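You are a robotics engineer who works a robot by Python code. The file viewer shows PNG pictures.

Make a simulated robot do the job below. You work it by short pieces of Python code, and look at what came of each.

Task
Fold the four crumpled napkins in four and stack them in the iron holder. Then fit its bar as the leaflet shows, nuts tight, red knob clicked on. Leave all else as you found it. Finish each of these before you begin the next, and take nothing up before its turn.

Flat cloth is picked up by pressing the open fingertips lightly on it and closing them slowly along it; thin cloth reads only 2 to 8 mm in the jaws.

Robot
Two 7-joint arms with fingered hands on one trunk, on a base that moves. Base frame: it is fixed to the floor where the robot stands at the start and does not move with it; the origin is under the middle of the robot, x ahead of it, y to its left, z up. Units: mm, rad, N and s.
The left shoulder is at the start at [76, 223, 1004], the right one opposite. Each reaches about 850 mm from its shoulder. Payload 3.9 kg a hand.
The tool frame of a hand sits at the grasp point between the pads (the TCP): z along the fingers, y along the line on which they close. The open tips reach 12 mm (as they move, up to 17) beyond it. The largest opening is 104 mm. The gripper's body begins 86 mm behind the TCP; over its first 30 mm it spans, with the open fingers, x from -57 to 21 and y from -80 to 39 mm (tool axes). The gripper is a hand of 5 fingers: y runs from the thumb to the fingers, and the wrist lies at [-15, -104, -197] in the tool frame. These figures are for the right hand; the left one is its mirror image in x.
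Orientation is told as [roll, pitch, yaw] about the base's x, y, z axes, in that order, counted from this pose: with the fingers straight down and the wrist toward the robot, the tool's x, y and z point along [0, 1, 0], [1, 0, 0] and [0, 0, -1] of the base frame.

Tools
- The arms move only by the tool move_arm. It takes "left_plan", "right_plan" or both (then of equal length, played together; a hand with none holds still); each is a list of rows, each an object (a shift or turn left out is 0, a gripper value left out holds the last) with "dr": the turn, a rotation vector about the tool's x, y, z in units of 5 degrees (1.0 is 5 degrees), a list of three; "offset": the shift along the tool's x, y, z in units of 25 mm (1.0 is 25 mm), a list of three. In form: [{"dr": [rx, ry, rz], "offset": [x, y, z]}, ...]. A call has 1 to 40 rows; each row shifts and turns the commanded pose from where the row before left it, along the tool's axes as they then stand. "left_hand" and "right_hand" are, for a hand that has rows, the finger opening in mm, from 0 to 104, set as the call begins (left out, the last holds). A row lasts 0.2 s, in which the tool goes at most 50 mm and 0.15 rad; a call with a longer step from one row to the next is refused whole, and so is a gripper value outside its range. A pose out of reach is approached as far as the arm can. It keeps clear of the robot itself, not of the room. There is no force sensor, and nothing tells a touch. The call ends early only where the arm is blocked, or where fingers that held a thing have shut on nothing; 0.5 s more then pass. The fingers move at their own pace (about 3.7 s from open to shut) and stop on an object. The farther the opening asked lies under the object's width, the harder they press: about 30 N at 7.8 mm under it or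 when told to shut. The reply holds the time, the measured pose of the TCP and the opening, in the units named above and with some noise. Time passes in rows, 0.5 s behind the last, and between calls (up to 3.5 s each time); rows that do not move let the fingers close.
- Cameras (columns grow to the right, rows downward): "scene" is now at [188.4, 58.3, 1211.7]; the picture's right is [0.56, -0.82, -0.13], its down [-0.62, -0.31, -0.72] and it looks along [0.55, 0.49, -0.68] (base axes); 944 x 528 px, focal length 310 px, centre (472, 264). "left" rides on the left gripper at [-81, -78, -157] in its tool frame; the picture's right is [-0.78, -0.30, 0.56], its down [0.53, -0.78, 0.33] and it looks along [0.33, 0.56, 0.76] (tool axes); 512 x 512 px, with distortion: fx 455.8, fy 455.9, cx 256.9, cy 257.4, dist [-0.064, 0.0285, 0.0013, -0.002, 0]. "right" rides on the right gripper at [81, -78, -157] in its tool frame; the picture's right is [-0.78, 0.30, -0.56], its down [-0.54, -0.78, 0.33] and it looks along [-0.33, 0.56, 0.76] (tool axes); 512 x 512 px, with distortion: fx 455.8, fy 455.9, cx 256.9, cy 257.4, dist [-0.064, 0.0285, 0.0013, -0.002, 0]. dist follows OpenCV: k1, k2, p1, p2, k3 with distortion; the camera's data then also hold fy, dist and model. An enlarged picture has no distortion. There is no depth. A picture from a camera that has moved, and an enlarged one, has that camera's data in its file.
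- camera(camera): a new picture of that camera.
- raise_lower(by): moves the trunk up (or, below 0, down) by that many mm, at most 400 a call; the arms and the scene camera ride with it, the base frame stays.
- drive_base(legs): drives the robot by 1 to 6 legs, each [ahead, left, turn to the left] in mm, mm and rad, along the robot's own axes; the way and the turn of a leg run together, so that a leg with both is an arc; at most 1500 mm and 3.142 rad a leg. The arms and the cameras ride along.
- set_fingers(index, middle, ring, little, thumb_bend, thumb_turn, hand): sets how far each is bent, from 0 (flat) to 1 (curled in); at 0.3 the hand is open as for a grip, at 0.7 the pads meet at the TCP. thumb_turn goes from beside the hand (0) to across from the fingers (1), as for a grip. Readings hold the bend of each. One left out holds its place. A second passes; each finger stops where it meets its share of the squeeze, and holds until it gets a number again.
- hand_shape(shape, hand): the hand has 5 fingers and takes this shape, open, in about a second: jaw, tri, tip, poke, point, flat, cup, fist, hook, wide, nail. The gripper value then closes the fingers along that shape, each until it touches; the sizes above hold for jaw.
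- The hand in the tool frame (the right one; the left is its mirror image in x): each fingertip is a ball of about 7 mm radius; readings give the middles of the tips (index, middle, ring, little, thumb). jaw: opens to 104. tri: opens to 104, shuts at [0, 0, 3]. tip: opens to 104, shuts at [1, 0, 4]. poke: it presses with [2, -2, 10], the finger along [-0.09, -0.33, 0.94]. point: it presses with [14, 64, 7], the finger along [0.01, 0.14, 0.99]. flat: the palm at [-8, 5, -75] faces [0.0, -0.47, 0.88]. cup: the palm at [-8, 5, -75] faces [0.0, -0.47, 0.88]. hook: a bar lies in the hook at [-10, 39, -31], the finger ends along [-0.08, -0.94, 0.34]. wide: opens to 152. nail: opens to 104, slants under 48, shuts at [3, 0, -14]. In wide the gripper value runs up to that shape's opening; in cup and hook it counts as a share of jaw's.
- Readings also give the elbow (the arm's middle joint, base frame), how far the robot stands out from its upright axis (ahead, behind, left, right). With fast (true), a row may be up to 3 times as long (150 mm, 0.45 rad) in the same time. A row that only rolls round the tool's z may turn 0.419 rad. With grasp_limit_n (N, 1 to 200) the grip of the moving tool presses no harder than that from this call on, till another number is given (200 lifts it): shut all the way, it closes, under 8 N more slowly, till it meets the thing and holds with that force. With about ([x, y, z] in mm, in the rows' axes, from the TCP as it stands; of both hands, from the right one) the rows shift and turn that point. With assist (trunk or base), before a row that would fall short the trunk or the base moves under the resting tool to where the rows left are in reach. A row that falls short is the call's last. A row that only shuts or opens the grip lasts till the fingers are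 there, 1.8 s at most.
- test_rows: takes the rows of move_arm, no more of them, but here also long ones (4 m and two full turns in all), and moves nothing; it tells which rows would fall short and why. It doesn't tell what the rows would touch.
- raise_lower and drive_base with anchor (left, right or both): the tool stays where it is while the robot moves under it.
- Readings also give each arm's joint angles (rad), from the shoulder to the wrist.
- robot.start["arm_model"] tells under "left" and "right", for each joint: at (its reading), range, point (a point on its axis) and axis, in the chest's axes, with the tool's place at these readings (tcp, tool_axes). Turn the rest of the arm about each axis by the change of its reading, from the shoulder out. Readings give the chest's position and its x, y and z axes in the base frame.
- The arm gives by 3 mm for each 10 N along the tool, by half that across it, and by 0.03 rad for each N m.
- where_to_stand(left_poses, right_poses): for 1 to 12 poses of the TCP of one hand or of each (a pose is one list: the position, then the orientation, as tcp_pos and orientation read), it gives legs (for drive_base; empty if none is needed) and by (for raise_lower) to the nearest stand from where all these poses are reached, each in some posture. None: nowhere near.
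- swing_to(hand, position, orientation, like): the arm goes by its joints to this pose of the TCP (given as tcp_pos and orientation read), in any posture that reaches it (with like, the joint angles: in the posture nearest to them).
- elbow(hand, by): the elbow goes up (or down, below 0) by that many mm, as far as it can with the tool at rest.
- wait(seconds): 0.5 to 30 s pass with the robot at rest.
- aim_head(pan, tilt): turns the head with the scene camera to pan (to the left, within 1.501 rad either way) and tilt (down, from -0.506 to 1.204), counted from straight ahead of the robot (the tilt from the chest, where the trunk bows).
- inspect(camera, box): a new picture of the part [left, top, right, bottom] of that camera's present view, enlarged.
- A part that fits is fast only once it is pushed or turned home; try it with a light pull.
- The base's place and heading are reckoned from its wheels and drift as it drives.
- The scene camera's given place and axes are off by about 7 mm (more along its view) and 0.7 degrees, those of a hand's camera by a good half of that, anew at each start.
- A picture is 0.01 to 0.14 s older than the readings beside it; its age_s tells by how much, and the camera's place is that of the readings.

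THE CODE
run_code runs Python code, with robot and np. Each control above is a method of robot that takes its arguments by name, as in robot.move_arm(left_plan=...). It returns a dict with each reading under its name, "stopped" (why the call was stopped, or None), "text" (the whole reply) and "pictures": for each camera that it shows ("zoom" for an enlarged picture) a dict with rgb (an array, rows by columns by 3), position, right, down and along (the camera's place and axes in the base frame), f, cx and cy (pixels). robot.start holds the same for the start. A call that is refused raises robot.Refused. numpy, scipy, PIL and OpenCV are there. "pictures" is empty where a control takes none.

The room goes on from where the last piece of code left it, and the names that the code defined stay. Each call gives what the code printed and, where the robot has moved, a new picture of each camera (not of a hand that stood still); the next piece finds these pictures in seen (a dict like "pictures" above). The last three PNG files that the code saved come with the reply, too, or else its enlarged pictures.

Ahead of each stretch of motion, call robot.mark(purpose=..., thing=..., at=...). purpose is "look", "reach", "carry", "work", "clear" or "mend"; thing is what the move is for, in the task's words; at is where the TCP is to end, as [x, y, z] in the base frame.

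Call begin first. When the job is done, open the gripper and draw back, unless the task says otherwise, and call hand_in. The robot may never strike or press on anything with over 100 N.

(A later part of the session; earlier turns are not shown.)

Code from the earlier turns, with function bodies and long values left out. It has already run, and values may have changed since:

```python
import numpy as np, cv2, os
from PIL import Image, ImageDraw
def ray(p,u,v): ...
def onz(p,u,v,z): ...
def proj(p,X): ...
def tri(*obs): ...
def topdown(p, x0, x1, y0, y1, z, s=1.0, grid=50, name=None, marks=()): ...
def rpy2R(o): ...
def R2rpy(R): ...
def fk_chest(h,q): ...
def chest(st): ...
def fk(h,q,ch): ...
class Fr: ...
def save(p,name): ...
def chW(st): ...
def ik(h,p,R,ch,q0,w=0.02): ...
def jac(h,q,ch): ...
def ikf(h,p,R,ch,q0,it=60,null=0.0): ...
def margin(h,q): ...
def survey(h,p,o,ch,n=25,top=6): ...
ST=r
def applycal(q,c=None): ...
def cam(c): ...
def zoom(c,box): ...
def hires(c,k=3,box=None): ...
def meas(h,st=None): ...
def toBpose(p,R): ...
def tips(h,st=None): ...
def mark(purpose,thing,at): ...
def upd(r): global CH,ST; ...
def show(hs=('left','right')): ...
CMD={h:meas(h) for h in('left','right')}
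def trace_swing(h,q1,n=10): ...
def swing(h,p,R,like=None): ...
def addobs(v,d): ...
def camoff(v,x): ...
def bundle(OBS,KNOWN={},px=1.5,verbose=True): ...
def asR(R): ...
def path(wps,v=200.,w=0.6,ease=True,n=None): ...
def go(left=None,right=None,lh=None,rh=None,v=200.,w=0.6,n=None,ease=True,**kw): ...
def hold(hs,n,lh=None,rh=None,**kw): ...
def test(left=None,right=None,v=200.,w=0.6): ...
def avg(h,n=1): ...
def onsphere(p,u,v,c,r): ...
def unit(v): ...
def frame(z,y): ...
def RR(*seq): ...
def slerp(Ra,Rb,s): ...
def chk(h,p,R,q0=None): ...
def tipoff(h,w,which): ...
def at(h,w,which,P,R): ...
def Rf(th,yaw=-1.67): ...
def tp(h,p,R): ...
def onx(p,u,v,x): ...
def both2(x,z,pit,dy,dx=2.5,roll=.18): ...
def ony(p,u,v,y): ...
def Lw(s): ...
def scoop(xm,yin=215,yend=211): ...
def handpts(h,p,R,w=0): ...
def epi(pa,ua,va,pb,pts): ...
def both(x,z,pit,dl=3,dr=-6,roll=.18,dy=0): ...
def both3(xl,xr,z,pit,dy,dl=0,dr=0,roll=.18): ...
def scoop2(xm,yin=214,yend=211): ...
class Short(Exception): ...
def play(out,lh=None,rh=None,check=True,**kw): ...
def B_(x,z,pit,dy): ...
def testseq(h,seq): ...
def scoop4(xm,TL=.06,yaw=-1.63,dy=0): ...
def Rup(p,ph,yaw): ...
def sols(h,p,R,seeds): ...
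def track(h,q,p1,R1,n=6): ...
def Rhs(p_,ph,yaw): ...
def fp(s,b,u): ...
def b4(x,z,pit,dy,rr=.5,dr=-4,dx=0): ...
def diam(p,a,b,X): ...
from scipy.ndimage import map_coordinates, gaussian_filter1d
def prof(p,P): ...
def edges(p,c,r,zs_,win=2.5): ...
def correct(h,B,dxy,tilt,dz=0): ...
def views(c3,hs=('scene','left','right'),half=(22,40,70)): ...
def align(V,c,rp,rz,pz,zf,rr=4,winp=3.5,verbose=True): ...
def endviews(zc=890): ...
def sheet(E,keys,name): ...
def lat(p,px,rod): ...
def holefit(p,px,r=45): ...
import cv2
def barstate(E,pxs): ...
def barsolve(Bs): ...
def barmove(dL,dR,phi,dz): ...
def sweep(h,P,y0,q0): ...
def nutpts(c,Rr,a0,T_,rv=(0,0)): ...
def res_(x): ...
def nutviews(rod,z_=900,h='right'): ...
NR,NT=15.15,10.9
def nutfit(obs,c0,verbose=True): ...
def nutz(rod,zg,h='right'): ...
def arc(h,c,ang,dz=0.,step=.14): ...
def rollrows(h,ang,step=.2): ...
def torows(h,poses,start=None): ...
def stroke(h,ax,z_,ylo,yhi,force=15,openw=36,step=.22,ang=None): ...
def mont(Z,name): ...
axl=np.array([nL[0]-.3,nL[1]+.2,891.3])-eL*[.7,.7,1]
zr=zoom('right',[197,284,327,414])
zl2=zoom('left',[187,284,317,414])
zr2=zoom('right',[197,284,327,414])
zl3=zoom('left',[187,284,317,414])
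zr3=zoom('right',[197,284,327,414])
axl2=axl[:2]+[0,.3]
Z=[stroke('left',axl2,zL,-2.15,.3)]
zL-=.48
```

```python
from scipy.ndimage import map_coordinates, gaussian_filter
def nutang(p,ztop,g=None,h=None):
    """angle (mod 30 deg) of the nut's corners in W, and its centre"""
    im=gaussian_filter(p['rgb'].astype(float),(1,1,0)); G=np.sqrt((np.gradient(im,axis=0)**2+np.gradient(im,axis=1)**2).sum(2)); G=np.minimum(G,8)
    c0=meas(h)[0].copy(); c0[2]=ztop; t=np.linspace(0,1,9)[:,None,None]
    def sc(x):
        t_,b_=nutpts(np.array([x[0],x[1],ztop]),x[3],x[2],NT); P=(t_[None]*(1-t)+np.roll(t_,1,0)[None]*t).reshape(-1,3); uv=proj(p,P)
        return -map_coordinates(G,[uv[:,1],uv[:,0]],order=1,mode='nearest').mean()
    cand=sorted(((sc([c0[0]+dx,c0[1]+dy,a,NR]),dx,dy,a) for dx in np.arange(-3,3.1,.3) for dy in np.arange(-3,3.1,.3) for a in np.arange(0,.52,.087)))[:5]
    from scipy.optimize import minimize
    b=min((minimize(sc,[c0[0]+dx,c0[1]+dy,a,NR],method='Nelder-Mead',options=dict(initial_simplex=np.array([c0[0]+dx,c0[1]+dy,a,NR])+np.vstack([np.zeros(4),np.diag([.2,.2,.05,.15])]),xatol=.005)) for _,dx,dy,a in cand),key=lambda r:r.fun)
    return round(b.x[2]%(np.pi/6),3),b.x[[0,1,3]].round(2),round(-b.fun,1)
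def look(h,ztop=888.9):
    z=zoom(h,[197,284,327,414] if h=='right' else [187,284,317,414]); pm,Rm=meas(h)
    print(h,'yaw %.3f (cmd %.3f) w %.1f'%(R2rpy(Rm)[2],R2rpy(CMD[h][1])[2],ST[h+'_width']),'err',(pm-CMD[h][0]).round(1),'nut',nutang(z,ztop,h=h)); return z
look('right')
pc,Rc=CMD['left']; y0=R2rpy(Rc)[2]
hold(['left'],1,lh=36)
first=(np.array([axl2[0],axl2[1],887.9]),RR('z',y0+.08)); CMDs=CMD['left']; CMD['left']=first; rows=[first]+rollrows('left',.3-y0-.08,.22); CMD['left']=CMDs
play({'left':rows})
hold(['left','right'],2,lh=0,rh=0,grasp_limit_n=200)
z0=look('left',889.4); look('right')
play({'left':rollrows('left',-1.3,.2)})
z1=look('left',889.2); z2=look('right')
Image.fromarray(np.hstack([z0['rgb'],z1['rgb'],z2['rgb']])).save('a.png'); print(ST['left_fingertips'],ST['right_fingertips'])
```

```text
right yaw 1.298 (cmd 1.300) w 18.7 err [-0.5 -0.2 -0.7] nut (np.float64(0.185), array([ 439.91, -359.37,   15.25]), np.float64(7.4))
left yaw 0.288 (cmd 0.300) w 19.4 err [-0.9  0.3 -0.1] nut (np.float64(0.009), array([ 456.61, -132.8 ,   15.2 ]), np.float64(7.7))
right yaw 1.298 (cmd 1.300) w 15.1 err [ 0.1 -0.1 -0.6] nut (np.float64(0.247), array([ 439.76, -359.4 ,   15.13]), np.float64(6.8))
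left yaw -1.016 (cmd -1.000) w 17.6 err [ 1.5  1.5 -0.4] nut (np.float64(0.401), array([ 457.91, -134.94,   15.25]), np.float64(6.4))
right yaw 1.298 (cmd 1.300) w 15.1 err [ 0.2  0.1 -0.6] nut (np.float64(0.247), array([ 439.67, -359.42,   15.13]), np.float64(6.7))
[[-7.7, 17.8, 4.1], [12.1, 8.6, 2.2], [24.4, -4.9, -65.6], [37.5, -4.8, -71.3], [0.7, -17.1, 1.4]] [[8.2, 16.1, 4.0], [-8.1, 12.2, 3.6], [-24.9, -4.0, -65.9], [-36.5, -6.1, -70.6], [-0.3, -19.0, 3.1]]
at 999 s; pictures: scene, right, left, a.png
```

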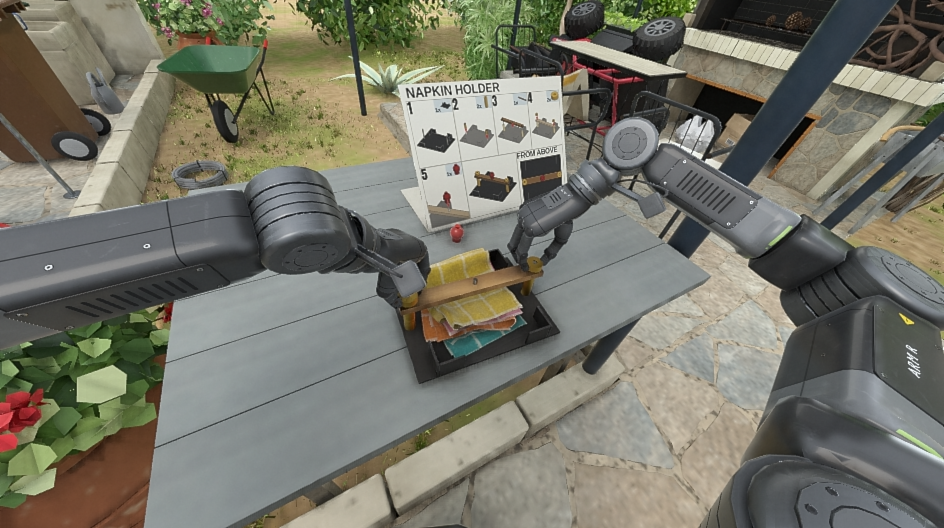

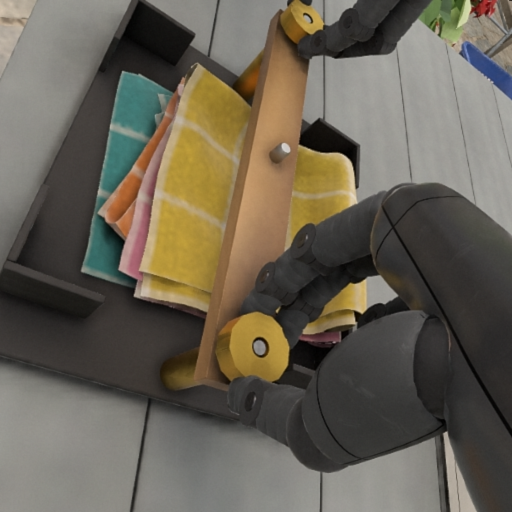

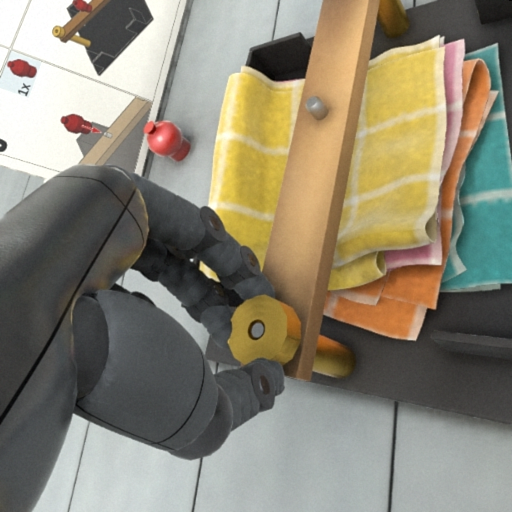

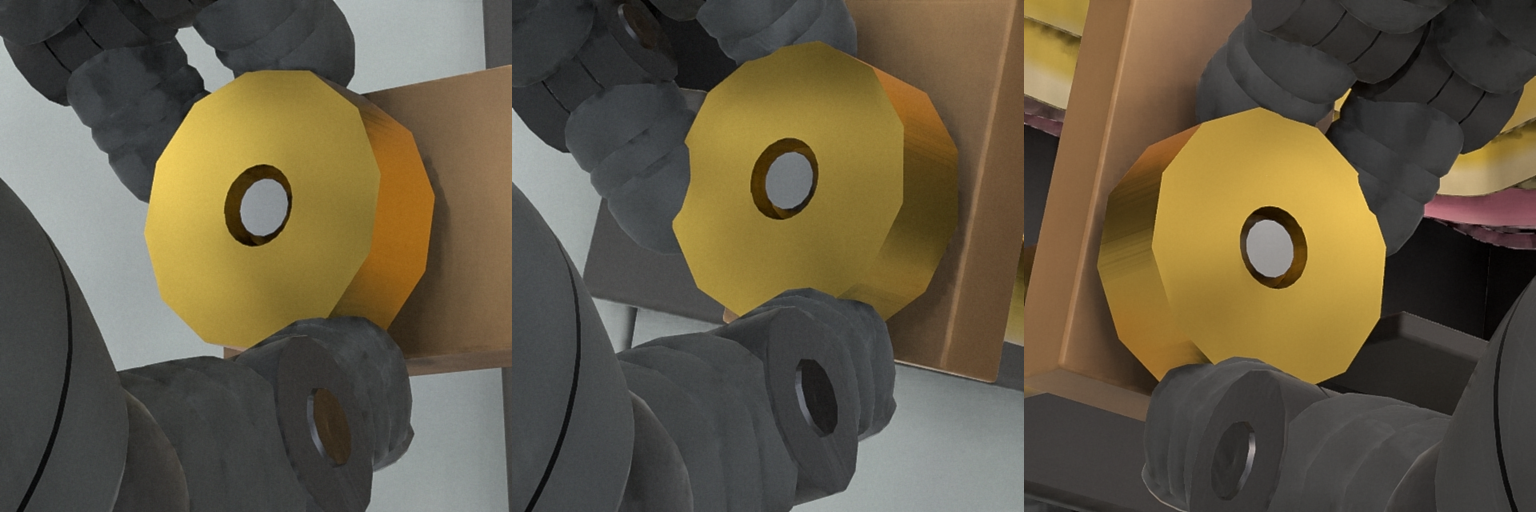

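```python
play({'left':rollrows('left',-.22,.11)})
z1=look('left',889.2); z2=look('right')
Image.fromarray(np.hstack([z1['rgb'],z2['rgb']])).save('a.png'); print(ST['left_fingertips'],ST['left_bend'])
```

```text
left yaw -1.227 (cmd -1.220) w 16.6 err [ 3.1  1.4 -0.4] nut (np.float64(0.217), array([ 457.56, -135.49,   15.22]), np.float64(6.3))
right yaw 1.298 (cmd 1.300) w 15.1 err [ 0.2  0.  -0.6] nut (np.float64(0.243), array([ 439.57, -359.42,   15.12]), np.float64(6.9))
[[-7.7, 17.8, 4.1], [10.5, 9.2, 1.0], [24.4, -4.9, -65.6], [37.5, -4.8, -71.3], [0.0, -16.9, 1.8]] [0.61, 0.7, 1.0, 1.0, 0.62, 1.0]
at 1000 s; pictures: scene, left, a.png
```

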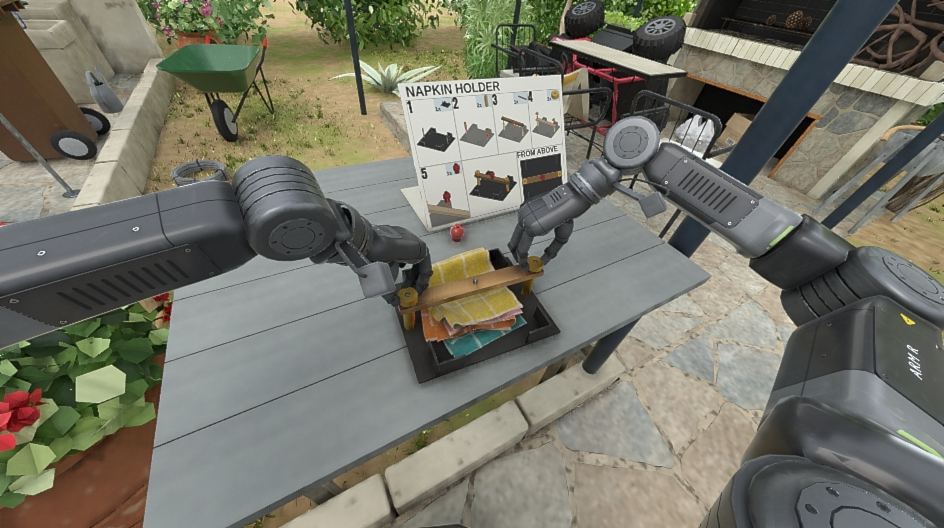

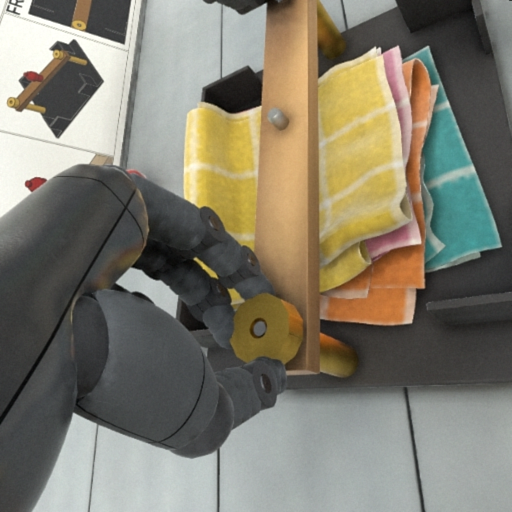

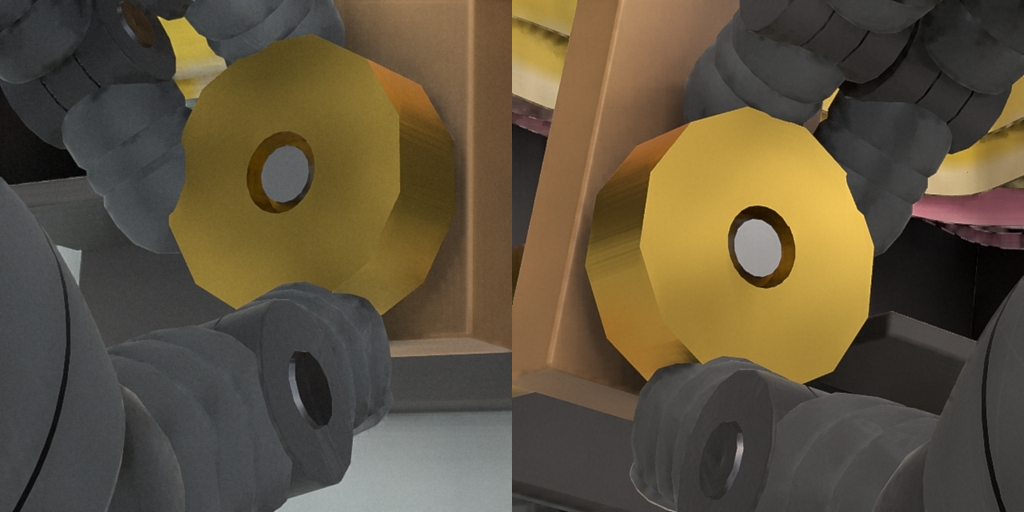

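```python
hold(['left'],1,lh=33)
hold(['left'],1,lh=0,grasp_limit_n=18)
z0=look('left',889.1); print(ST['left_fingertips'])
play({'left':rollrows('left',-.4,.14)})
z1=look('left',889.1); print(ST['left_fingertips'])
Image.fromarray(np.hstack([z0['rgb'],z1['rgb']])).save('a.png')
```

```text
left yaw -1.233 (cmd -1.220) w 23.0 err [-0.4  0.4 -0. ] nut (np.float64(0.198), array([ 457.95, -135.4 ,   15.35]), np.float64(7.3))
[[-9.1, 17.7, 4.3], [9.7, 17.2, 3.8], [24.5, -7.6, -60.3], [36.3, -8.0, -68.2], [0.0, -18.2, 2.9]]
left yaw -1.625 (cmd -1.620) w 21.2 err [0.8 0.  0.1] nut (np.float64(0.471), array([ 457.37, -136.28,   15.26]), np.float64(7.3))
[[-8.7, 19.7, 4.5], [9.7, 16.5, 3.6], [25.8, -5.2, -65.1], [36.3, -6.1, -70.7], [-1.7, -16.8, 1.9]]
at 1005 s; pictures: scene, left, a.png
```

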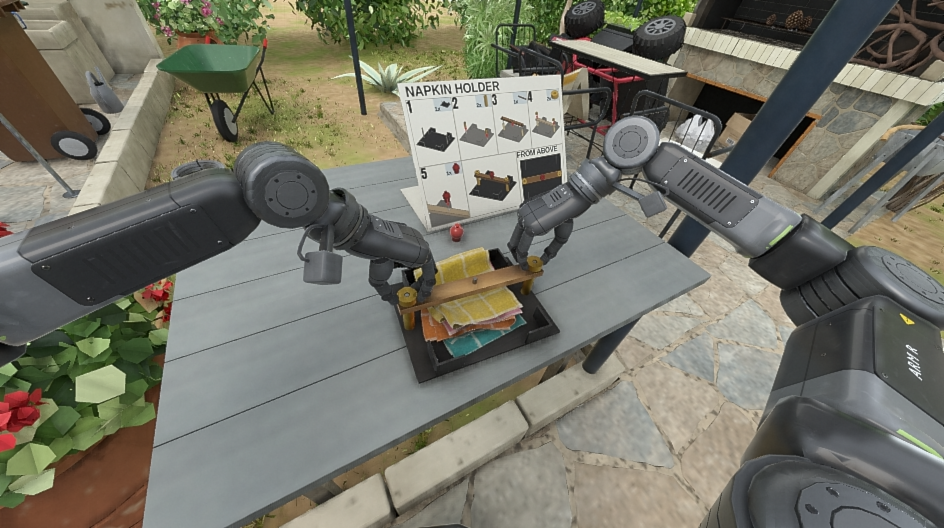

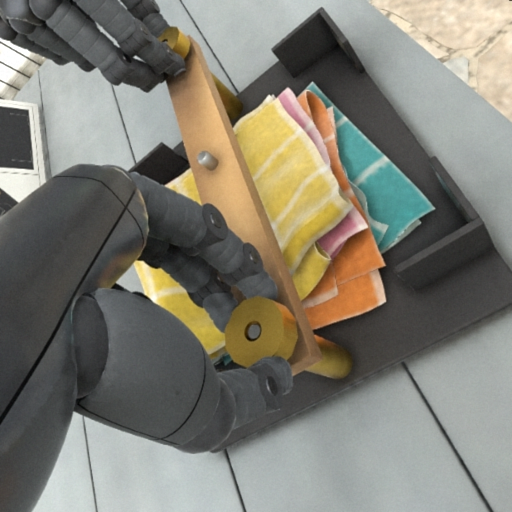

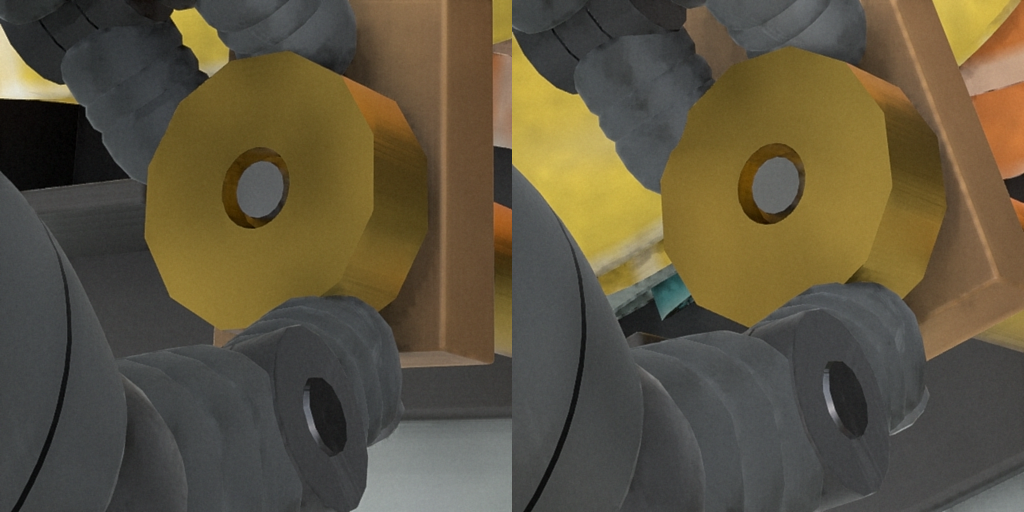

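```python
play({'left':rollrows('left',-.33,.12)})
z1=look('left',889.0); print(ST['left_fingertips']); z2=look('right')
Image.fromarray(np.hstack([z1['rgb'],z2['rgb']])).save('a.png')
```

```text
left yaw -1.948 (cmd -1.950) w 20.5 err [ 1.  -0.8  0.2] nut (np.float64(0.225), array([ 456.88, -136.82,   15.27]), np.float64(7.0))
[[-8.2, 18.6, 4.1], [9.0, 16.5, 3.3], [24.9, -5.1, -66.3], [36.3, -6.1, -70.7], [-1.7, -16.8, 1.9]]
right yaw 1.298 (cmd 1.300) w 14.4 err [ 0.1 -0.2 -0.4] nut (np.float64(0.241), array([ 439.42, -359.6 ,   15.09]), np.float64(6.7))
at 1006 s; pictures: scene, left, a.png
```

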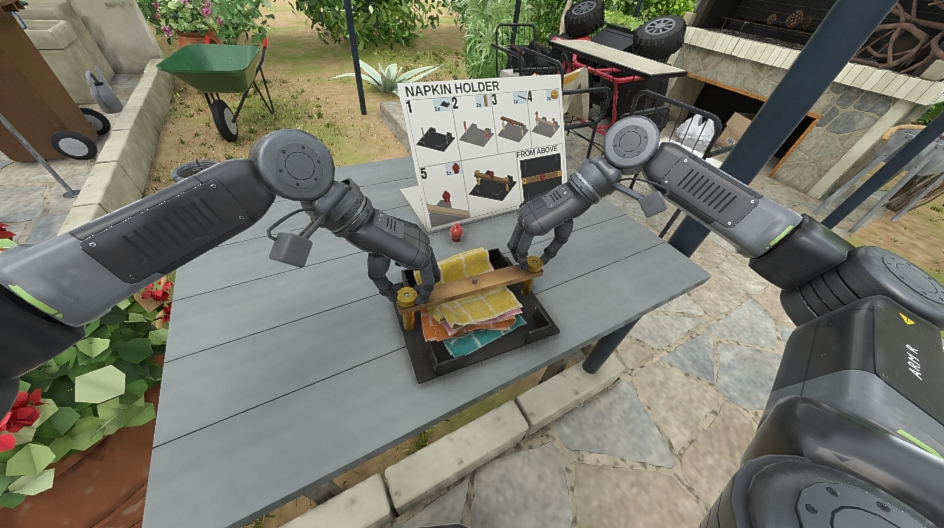

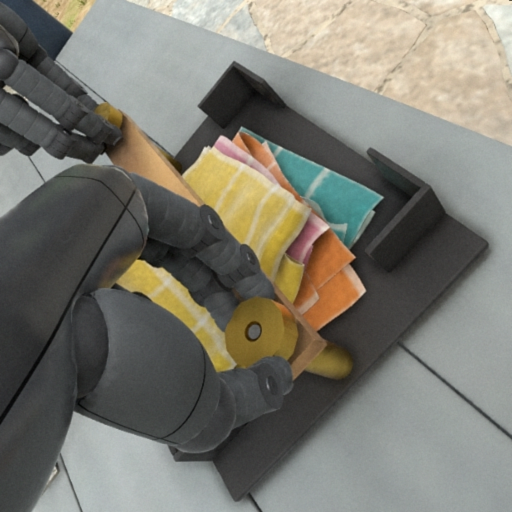

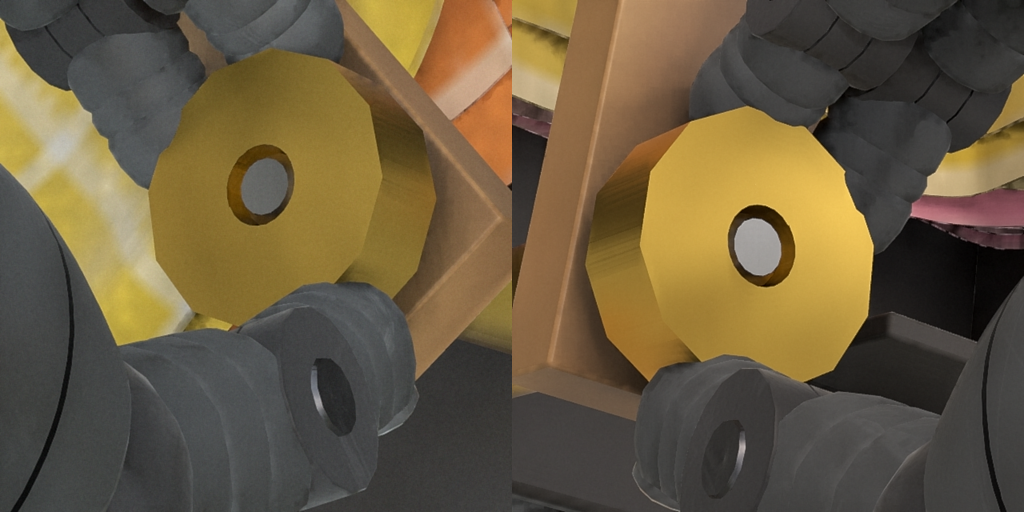

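```python
def regrip(h,ax,z_,yhi,force,openw=36):
    pc,Rc=CMD[h]; y0=R2rpy(Rc)[2]
    hold([h],1,**{h[0]+'h':openw})
    first=(np.array([ax[0],ax[1],z_]),RR('z',y0+.08)); CMDs=CMD[h]; CMD[h]=first; rows=[first]+rollrows(h,yhi-y0-.08,.22); CMD[h]=CMDs
    play({h:rows}); hold([h],1,grasp_limit_n=force,**{h[0]+'h':0})
def state(h,ztop=888.8):
    z=zoom(h,[197,284,327,414] if h=='right' else [187,284,317,414]); pm,Rm=meas(h); a,c,s=nutang(z,ztop,h=h)
    return dict(z=z,yaw=R2rpy(Rm)[2],a=a,c=Rm.T@(np.array([c[0],c[1],pm[2]])-pm),err=pm-CMD[h][0],tips=np.array(ST[h+'_fingertips'])[[0,1,4],:2])
def snug(h,ylo,step=.42,minfollow=.35):
    S=[state(h)]; print('start',round(S[0]['a'],3),S[0]['c'][:2].round(1),S[0]['tips'].ravel())
    while R2rpy(CMD[h][1])[2]-step>ylo-.01:
        play({h:rollrows(h,-step,.15)}); s=state(h); dn=(S[-1]['a']-s['a']+.05)%(np.pi/6)-.05; dh=S[-1]['yaw']-s['yaw']; S.append(s)
        print('yaw %.2f hand %.2f nut %.2f'%(s['yaw'],dh,dn),'c',s['c'][:2].round(1),'err',s['err'].round(1),s['tips'].ravel())
        if dn<minfollow*dh or np.abs(s['tips']-S[0]['tips']).max()>3.5 or np.linalg.norm((s['err']-S[0]['err'])[:2])>3.2: break
    Image.fromarray(np.hstack([cv2.resize(s['z']['rgb'],(300,300),interpolation=cv2.INTER_AREA) for s in S])).save('a.png')
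    return S
regrip('left',axl2,887.6,.1,18)
S=snug('left',-2.05)
```

```text
start 0.211 [-0.3  1.7] [ -8.5  18.6   8.5  15.7  -0.4 -19.5]
yaw -0.32 hand 0.41 nut 0.02 c [-3.   1.8] err [ 0.3  2.9 -0.3] [ -9.6  17.1   9.1  12.6  -2.5 -19.1]
at 1013 s; pictures: scene, left, a.png
```

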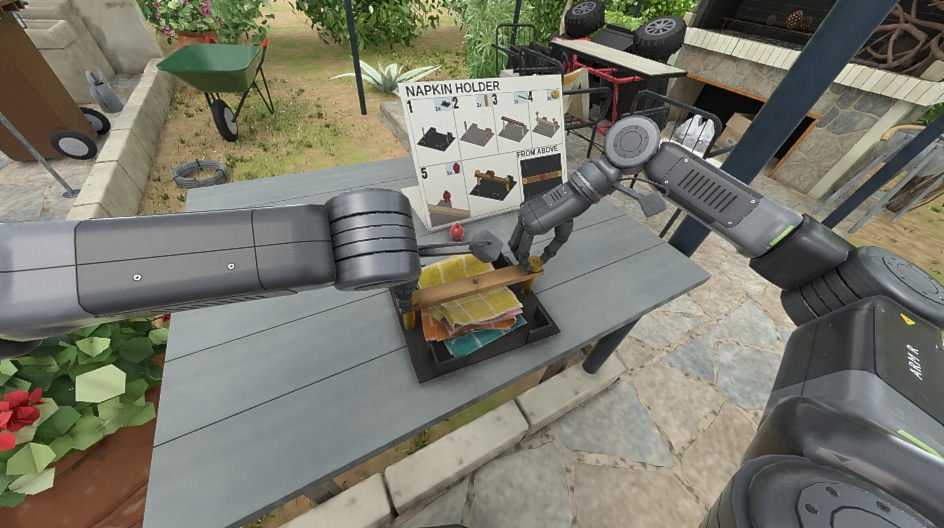

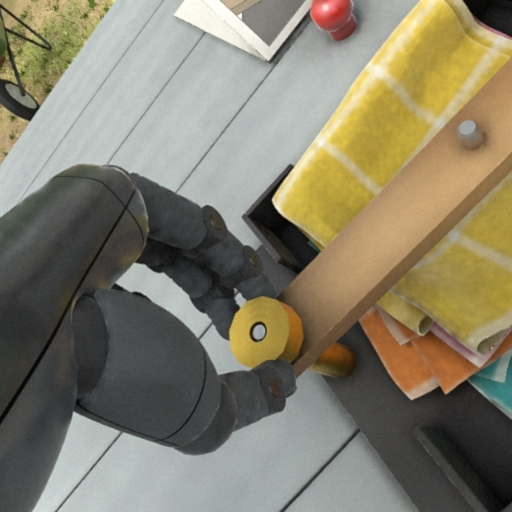

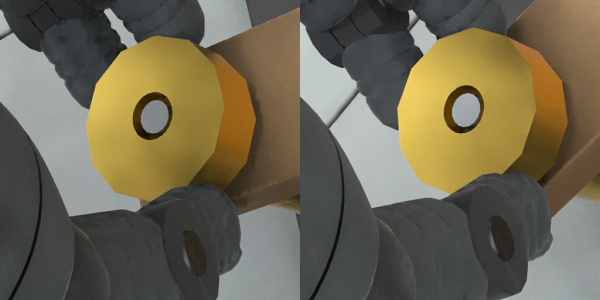

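```python
hold(['left'],1,lh=33)
hold(['left'],1,lh=0,grasp_limit_n=200)
S=snug('left',R2rpy(CMD['left'][1])[2]-.37,step=.36); z2=look('right')
```

```text
start 0.188 [-0.8  1.7] [ -8.7  17.2  10.2  14.    0.  -18.9]
yaw -0.68 hand 0.36 nut 0.02 c [-1.9  2.8] err [ 0.3  2.  -0.1] [-10.7  18.6  10.1  11.7  -5.3 -18.1]
right yaw 1.298 (cmd 1.300) w 13.3 err [ 1.1 -0.2 -0.3] nut (np.float64(0.321), array([ 439.64, -359.55,   15.12]), np.float64(6.7))
at 1018 s; pictures: scene, left, a.png
```

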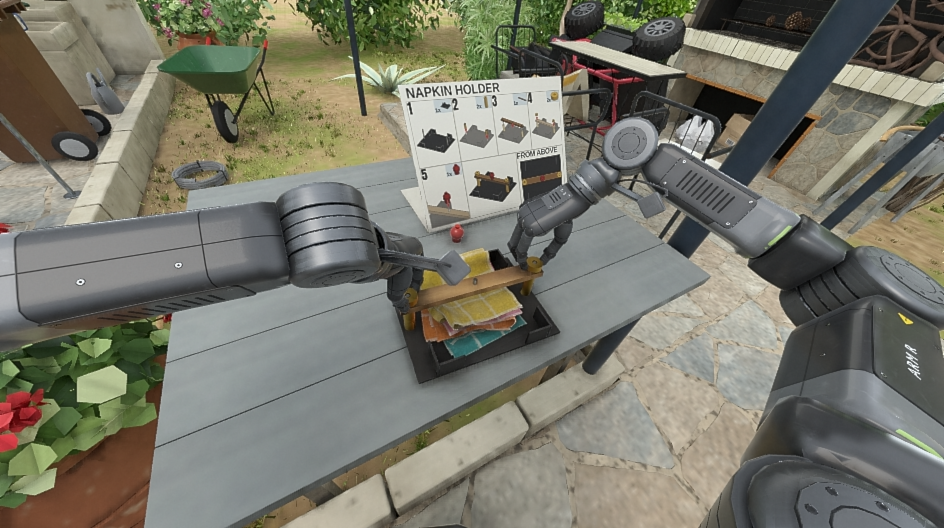

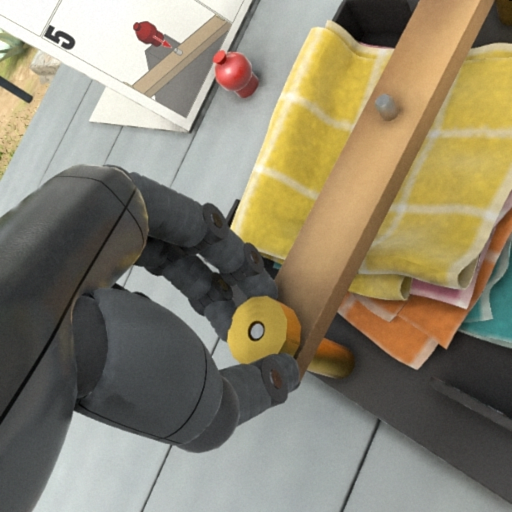

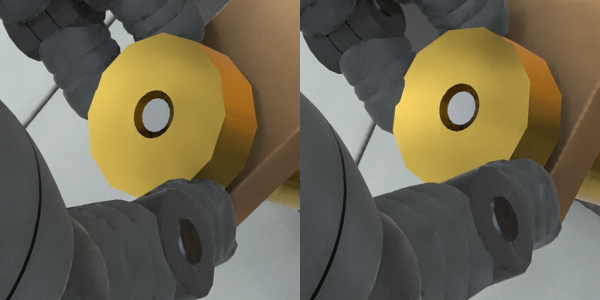

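```python
mark('work','nut',CMD['right'][0])
hold(['right'],1,rh=33)
hold(['right'],1,rh=0,grasp_limit_n=18)
S=snug('right',-.83); z2=look('left')
```

```text
start 0.3 [0.4 0.1] [  8.8  17.   -9.4  13.3   0.5 -18. ]
yaw 0.89 hand 0.41 nut 0.04 c [-0.9 -1. ] err [-1.2  0.5 -0.9] [  8.5  15.1  -8.9  15.7  -5.8 -18.5]
left yaw -0.685 (cmd -0.680) w 16.9 err [ 0.3  1.3 -0.1] nut (np.float64(0.423), array([ 457.81, -134.16,   15.2 ]), np.float64(7.3))
at 1022 s; pictures: scene, right, a.png
```

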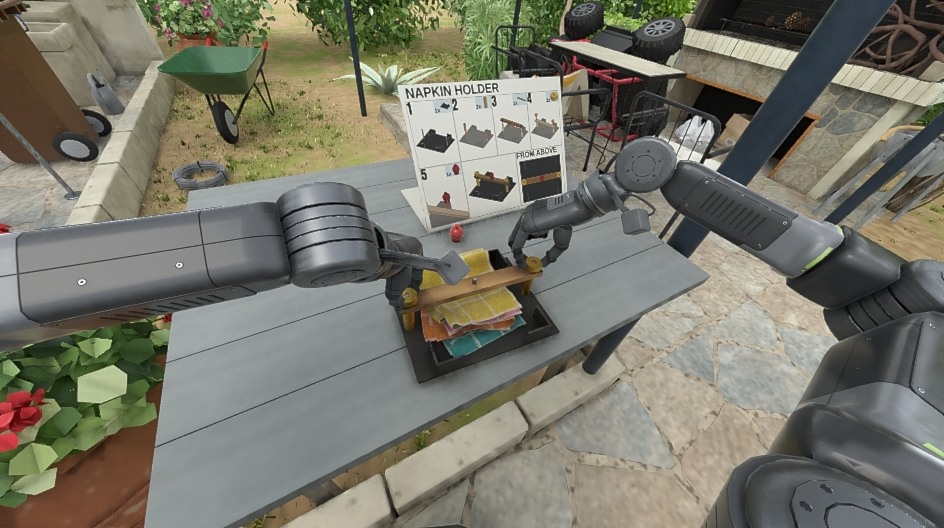

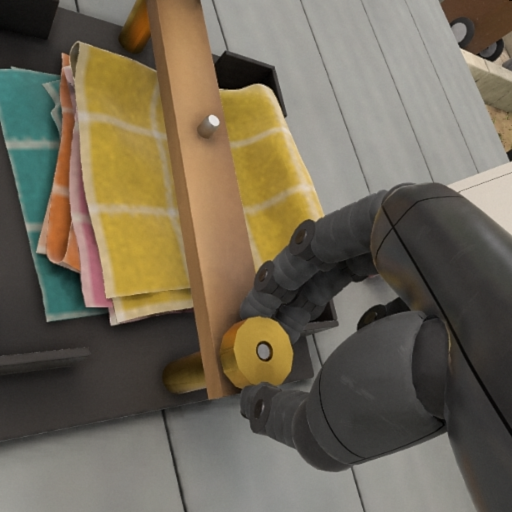

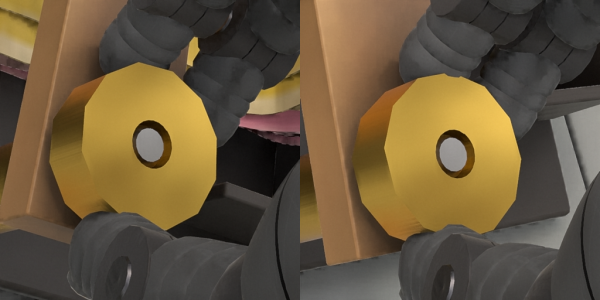

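```python
print(ST['left_fingertips'],ST['right_fingertips'])
za=look('left'); zb=look('right')
Image.fromarray(np.hstack([z2['rgb'],za['rgb'],zb['rgb']])).save('a.png')
```

```text
[[-7.6, 18.0, 3.8], [8.0, 14.1, 4.2], [25.1, -5.1, -65.9], [36.0, -4.8, -70.0], [2.9, -17.6, 2.1]] [[8.5, 15.1, 3.4], [-8.9, 15.7, 4.2], [-25.1, -4.1, -66.4], [-36.8, -6.1, -70.4], [-5.8, -18.5, 1.6]]
left yaw -0.685 (cmd -0.680) w 16.9 err [ 0.3  1.3 -0.1] nut (np.float64(0.409), array([ 457.81, -134.14,   15.22]), np.float64(7.2))
right yaw 0.886 (cmd 0.880) w 18.4 err [-1.2  0.5 -0.9] nut (np.float64(0.251), array([ 439.69, -360.54,   15.14]), np.float64(7.0))
at 1022 s; pictures: a.png
```

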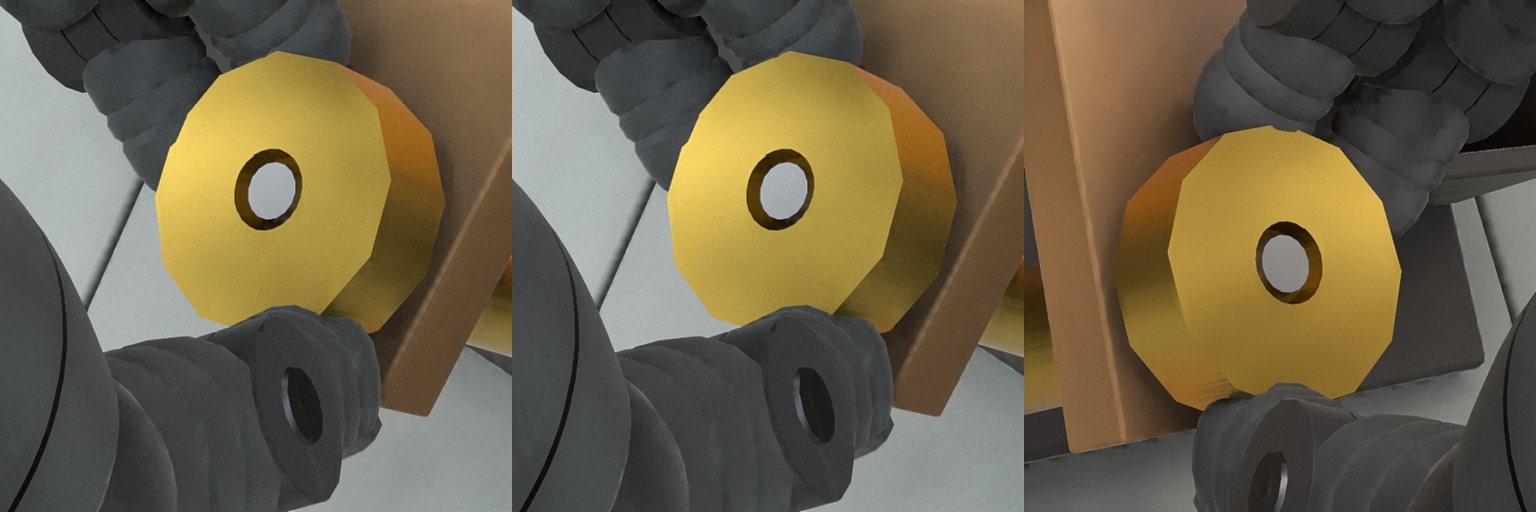

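```python
for k in range(2):
    upd(robot.wait(seconds=1.5)); za=look('left'); zb=look('right'); print(ST['left_fingertips'][4],ST['right_fingertips'][4])
Image.fromarray(np.hstack([za['rgb'],zb['rgb']])).save('a.png')
```

```text
left yaw -0.686 (cmd -0.680) w 17.3 err [ 0.6  1.2 -0.2] nut (np.float64(0.435), array([ 457.78, -134.17,   15.19]), np.float64(7.3))
right yaw 0.888 (cmd 0.880) w 17.3 err [ 1.  -1.6 -0.6] nut (np.float64(0.205), array([ 439.48, -360.7 ,   15.21]), np.float64(7.4))
[1.9, -17.9, 2.5] [-2.2, -18.5, 3.2]
left yaw -0.690 (cmd -0.680) w 17.3 err [ 0.4  1.  -0.1] nut (np.float64(0.44), array([ 457.72, -134.23,   15.21]), np.float64(7.3))
right yaw 0.888 (cmd 0.880) w 17.6 err [ 0.6 -1.6 -0.6] nut (np.float64(0.183), array([ 439.53, -360.71,   15.19]), np.float64(7.4))
[1.0, -18.4, 1.6] [-2.2, -18.5, 3.2]
at 1025 s; pictures: scene, a.png
```

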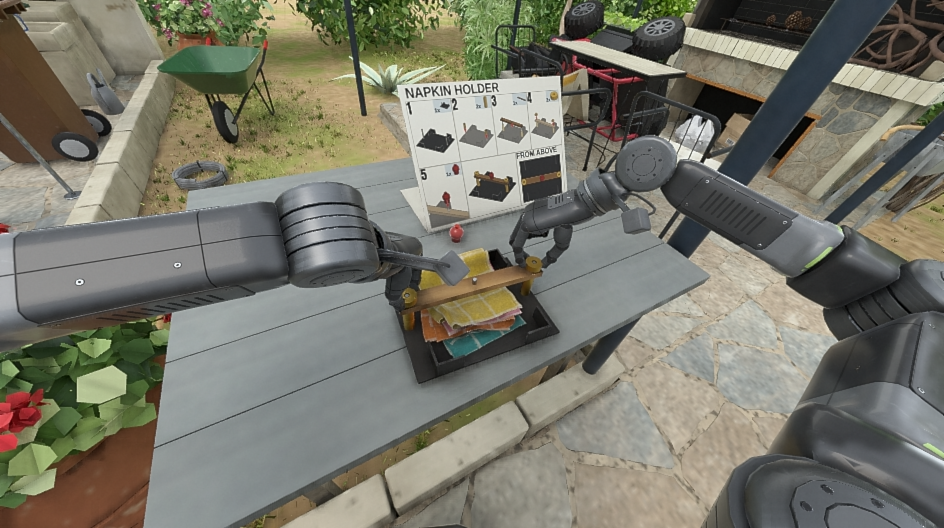

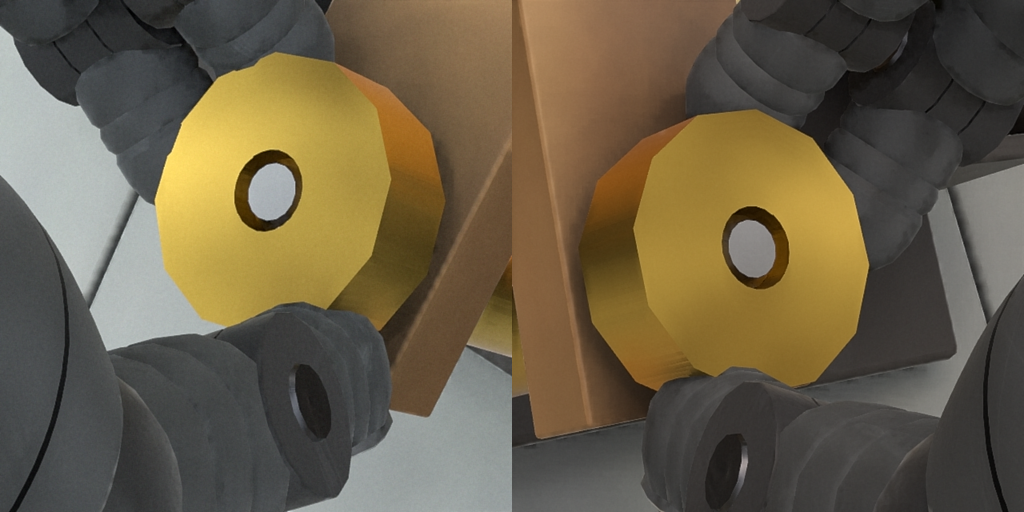

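```python
def depth(z):
    """offset of the rod's tip from the hole's centre, px"""
    im=z['rgb'].astype(float); mx=im.max(2); sat=(mx-im.min(2))/np.maximum(mx,1)
    m=((sat<.22)&(mx>95)).astype(np.uint8); n_,lab,st,ce=cv2.connectedComponentsWithStats(m)
    k=[i for i in range(1,n_) if 1500<st[i,4]<2900 and 200<ce[i,0]<330 and 150<ce[i,1]<300]
    if not k: return None
    c=ce[k[0]]; th=np.linspace(0,2*np.pi,60,endpoint=False); g=im[...,1]; pts=[]
    for a in th:
        s=np.arange(26,50,.2); pr_=map_coordinates(g,[c[1]+s*np.sin(a),c[0]+s*np.cos(a)],order=1); gg=gaussian_filter1d(pr_,3,order=1); kk=s[gg.argmax()]; pts.append((c[0]+kk*np.cos(a),c[1]+kk*np.sin(a)))
    e=cv2.fitEllipse(np.array(pts,np.float32)); return np.round(c-np.array(e[0]),2)
print(depth(za),depth(zb),depth(zr),depth(zr2))
def slowturn(h,ang,n=12,rest=3,**kw):
    s0=state(h); rows=rollrows(h,ang,abs(ang)/n); play({h:rows+[rows[-1]]*rest},**kw); s=state(h)
    dn=(s0['a']-s['a']+.06)%(np.pi/6)-.06
    print('yaw %.2f hand %.2f nut %.2f (a %.3f)'%(s['yaw'],s0['yaw']-s['yaw'],dn,s['a']),'c',s['c'][:2].round(1),'err',s['err'].round(1),s['tips'].ravel(),'depth',depth(s['z'])); return s
s=slowturn('right',-.38,rh=0,grasp_limit_n=200); za=look('left')
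Image.fromarray(np.hstack([za['rgb'],s['z']['rgb']])).save('a.png')
```

```text
[3.55 1.16] [-3.73  0.96] [-4.67  1.26] [-3.79  0.87]
yaw 0.49 hand 0.39 nut 0.10 (a 0.087) c [ 4.3 -1. ] err [ 0.7 -6.6 -0.5] [  4.8  16.8  -9.7   0.   -7.8 -12.2] depth None
left yaw -0.690 (cmd -0.680) w 16.9 err [ 0.3  1.4 -0.2] nut (np.float64(0.46), array([ 457.63, -133.73,   15.19]), np.float64(7.3))
at 1029 s; pictures: scene, right, a.png
```

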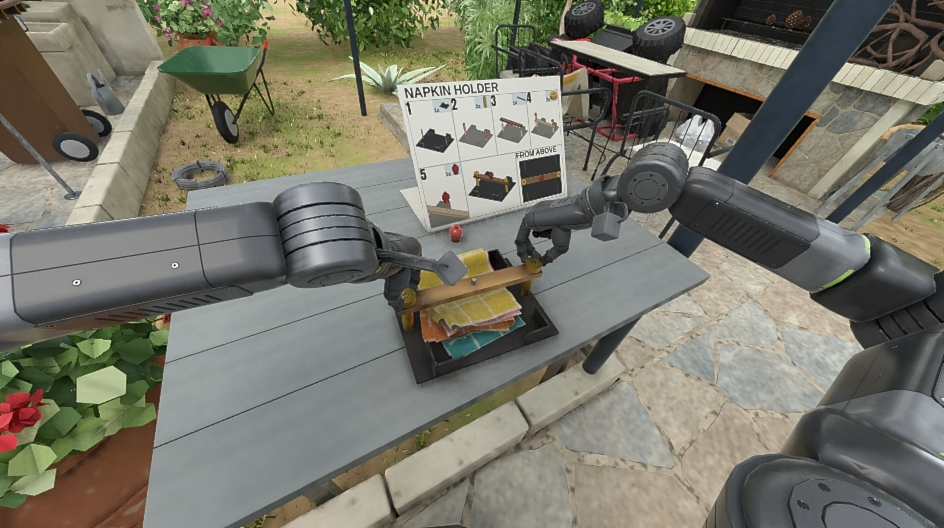

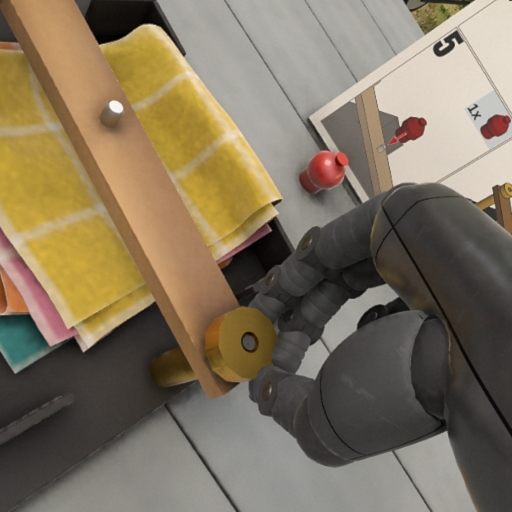

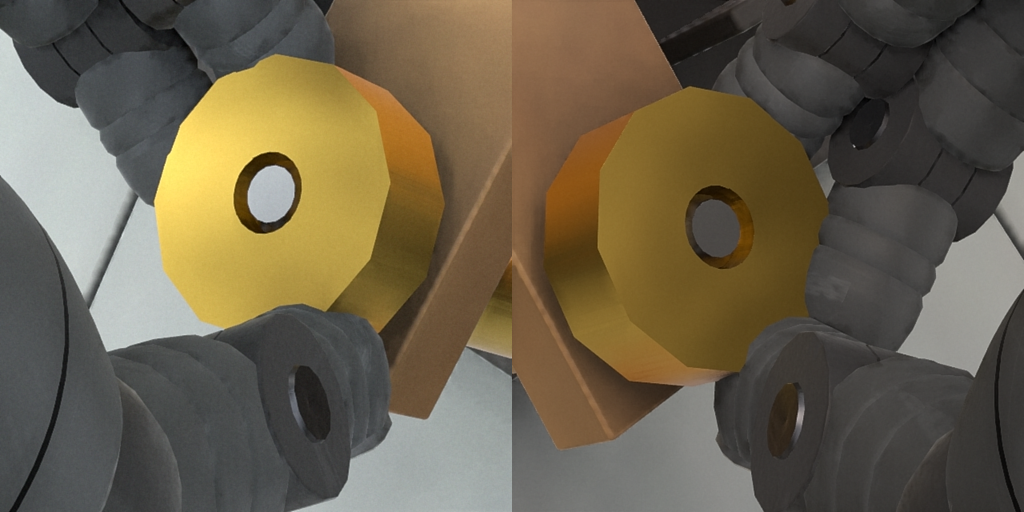

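```python
hold(['right'],1,rh=36); zb=look('right'); za=look('left')
import glob,os
print(os.getcwd()); fs=sorted(glob.glob('**/*_zoom.png',recursive=True),key=os.path.getmtime); print(len(fs),fs[-30:])
```

```text
right yaw 0.500 (cmd 0.500) w 36.4 err [-0.9  0.3 -0.6] nut (np.float64(0.078), array([ 437.94, -360.98,   15.27]), np.float64(7.7))
left yaw -0.692 (cmd -0.680) w 16.9 err [-0.1  1.4 -0.1] nut (np.float64(0.452), array([ 457.96, -133.54,   15.26]), np.float64(7.3))
/workdir/runs/start0
756 ['pics/1272_zoom.png', 'pics/213_zoom.png', 'pics/560_zoom.png', 'pics/026_zoom.png', 'pics/387_zoom.png', 'pics/1361_zoom.png', 'pics/386_zoom.png', 'pics/473_zoom.png', 'pics/178_zoom.png', 'pics/341_zoom.png', 'pics/644_zoom.png', 'pics/1579_zoom.png', 'pics/1371_zoom.png', 'pics/724_zoom.png', 'pics/980_zoom.png', 'pics/1046_zoom.png', 'pics/545_zoom.png', 'pics/1549_zoom.png', 'pics/463_zoom.png', 'pics/432_zoom.png', 'pics/086_zoom.png', 'pics/1615_zoom.png', 'pics/723_zoom.png', 'pics/149_zoom.png', 'pics/031_zoom.png', 'pics/1538_zoom.png', 'pics/1166_zoom.png', 'pics/1396_zoom.png', 'pics/1578_zoom.png', 'pics/123_zoom.png']
at 1030 s; pictures: scene, right, 1757_zoom.png, 1758_zoom.png
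```

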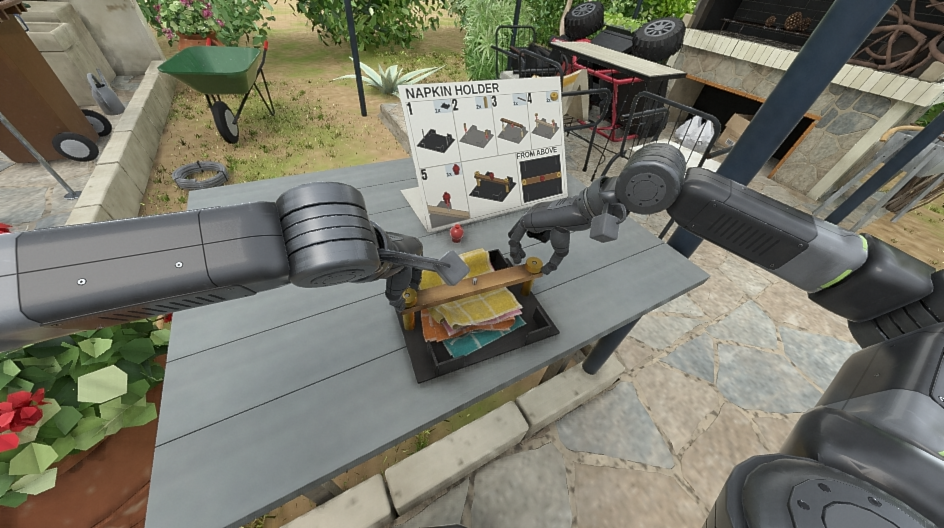

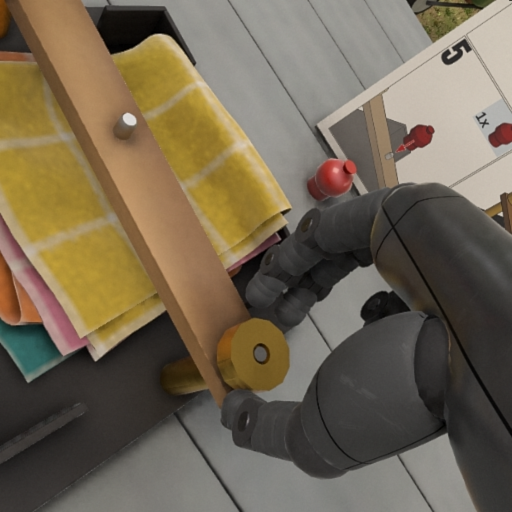

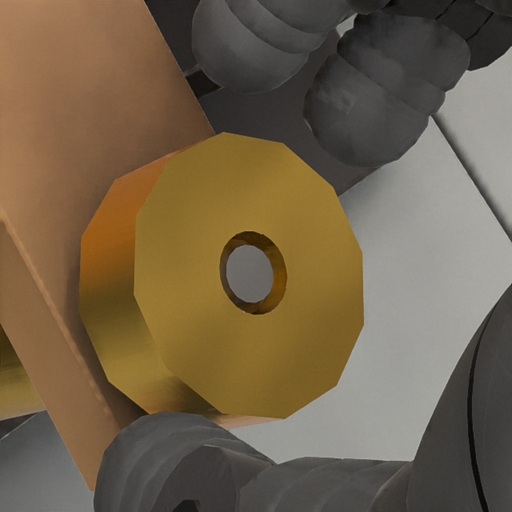

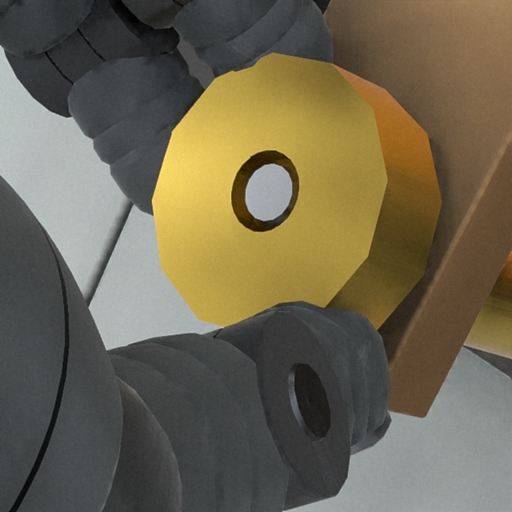

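```python
fs=sorted([f for f in fs if int(os.path.basename(f).split('_')[0])>1665],key=lambda f:int(os.path.basename(f).split('_')[0]))
ims=[]
for f in fs:
    im=np.array(Image.open(f).convert('RGB'))
    if im.shape[1]!=512: continue
    d=depth({'rgb':im}); print(os.path.basename(f),d); t=cv2.resize(im,(256,256),interpolation=cv2.INTER_AREA); cv2.putText(t,os.path.basename(f)[:4],(4,20),0,.7,(255,0,0),2); ims.append(t)
while len(ims)%7: ims.append(ims[0]*0)
Image.fromarray(np.vstack([np.hstack(ims[i:i+7]) for i in range(0,len(ims),7)])).save('a.png')
```

```text
1667_zoom.png [5.76 1.06]
1672_zoom.png [4.15 1.19]
1675_zoom.png None
1681_zoom.png [5.29 1.47]
1684_zoom.png [4.51 1.57]
1685_zoom.png [-3.82  0.95]
1687_zoom.png [-3.8   0.96]
1692_zoom.png [5.62 1.95]
1693_zoom.png [-3.91  0.86]
1696_zoom.png [4.47 1.57]
1697_zoom.png [-3.96  0.92]
1701_zoom.png [4.21 2.28]
1702_zoom.png [-3.87  0.83]
1706_zoom.png None
1709_zoom.png [4.13 1.44]
1713_zoom.png [2.59 2.16]
1714_zoom.png [-3.9  1. ]
1720_zoom.png [3.76 1.31]
1723_zoom.png [3.86 1.23]
1727_zoom.png [3.85 1.25]
1730_zoom.png [3.75 1.38]
1731_zoom.png [-3.92  0.93]
1735_zoom.png [-3.84  0.94]
1738_zoom.png [-3.97  0.88]
1739_zoom.png [3.59 1.09]
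1741_zoom.png [3.6  1.09]
1742_zoom.png [-3.91  0.85]
1744_zoom.png [3.62 1.13]
1745_zoom.png [-3.83  0.88]
1747_zoom.png [3.55 1.16]
1748_zoom.png [-3.73  0.96]
1750_zoom.png [-3.85  0.87]
1753_zoom.png None
1754_zoom.png [3.57 1.21]
1757_zoom.png [-3.87  0.8 ]
1758_zoom.png [3.42 1.31]
at 1030 s; pictures: a.png
```

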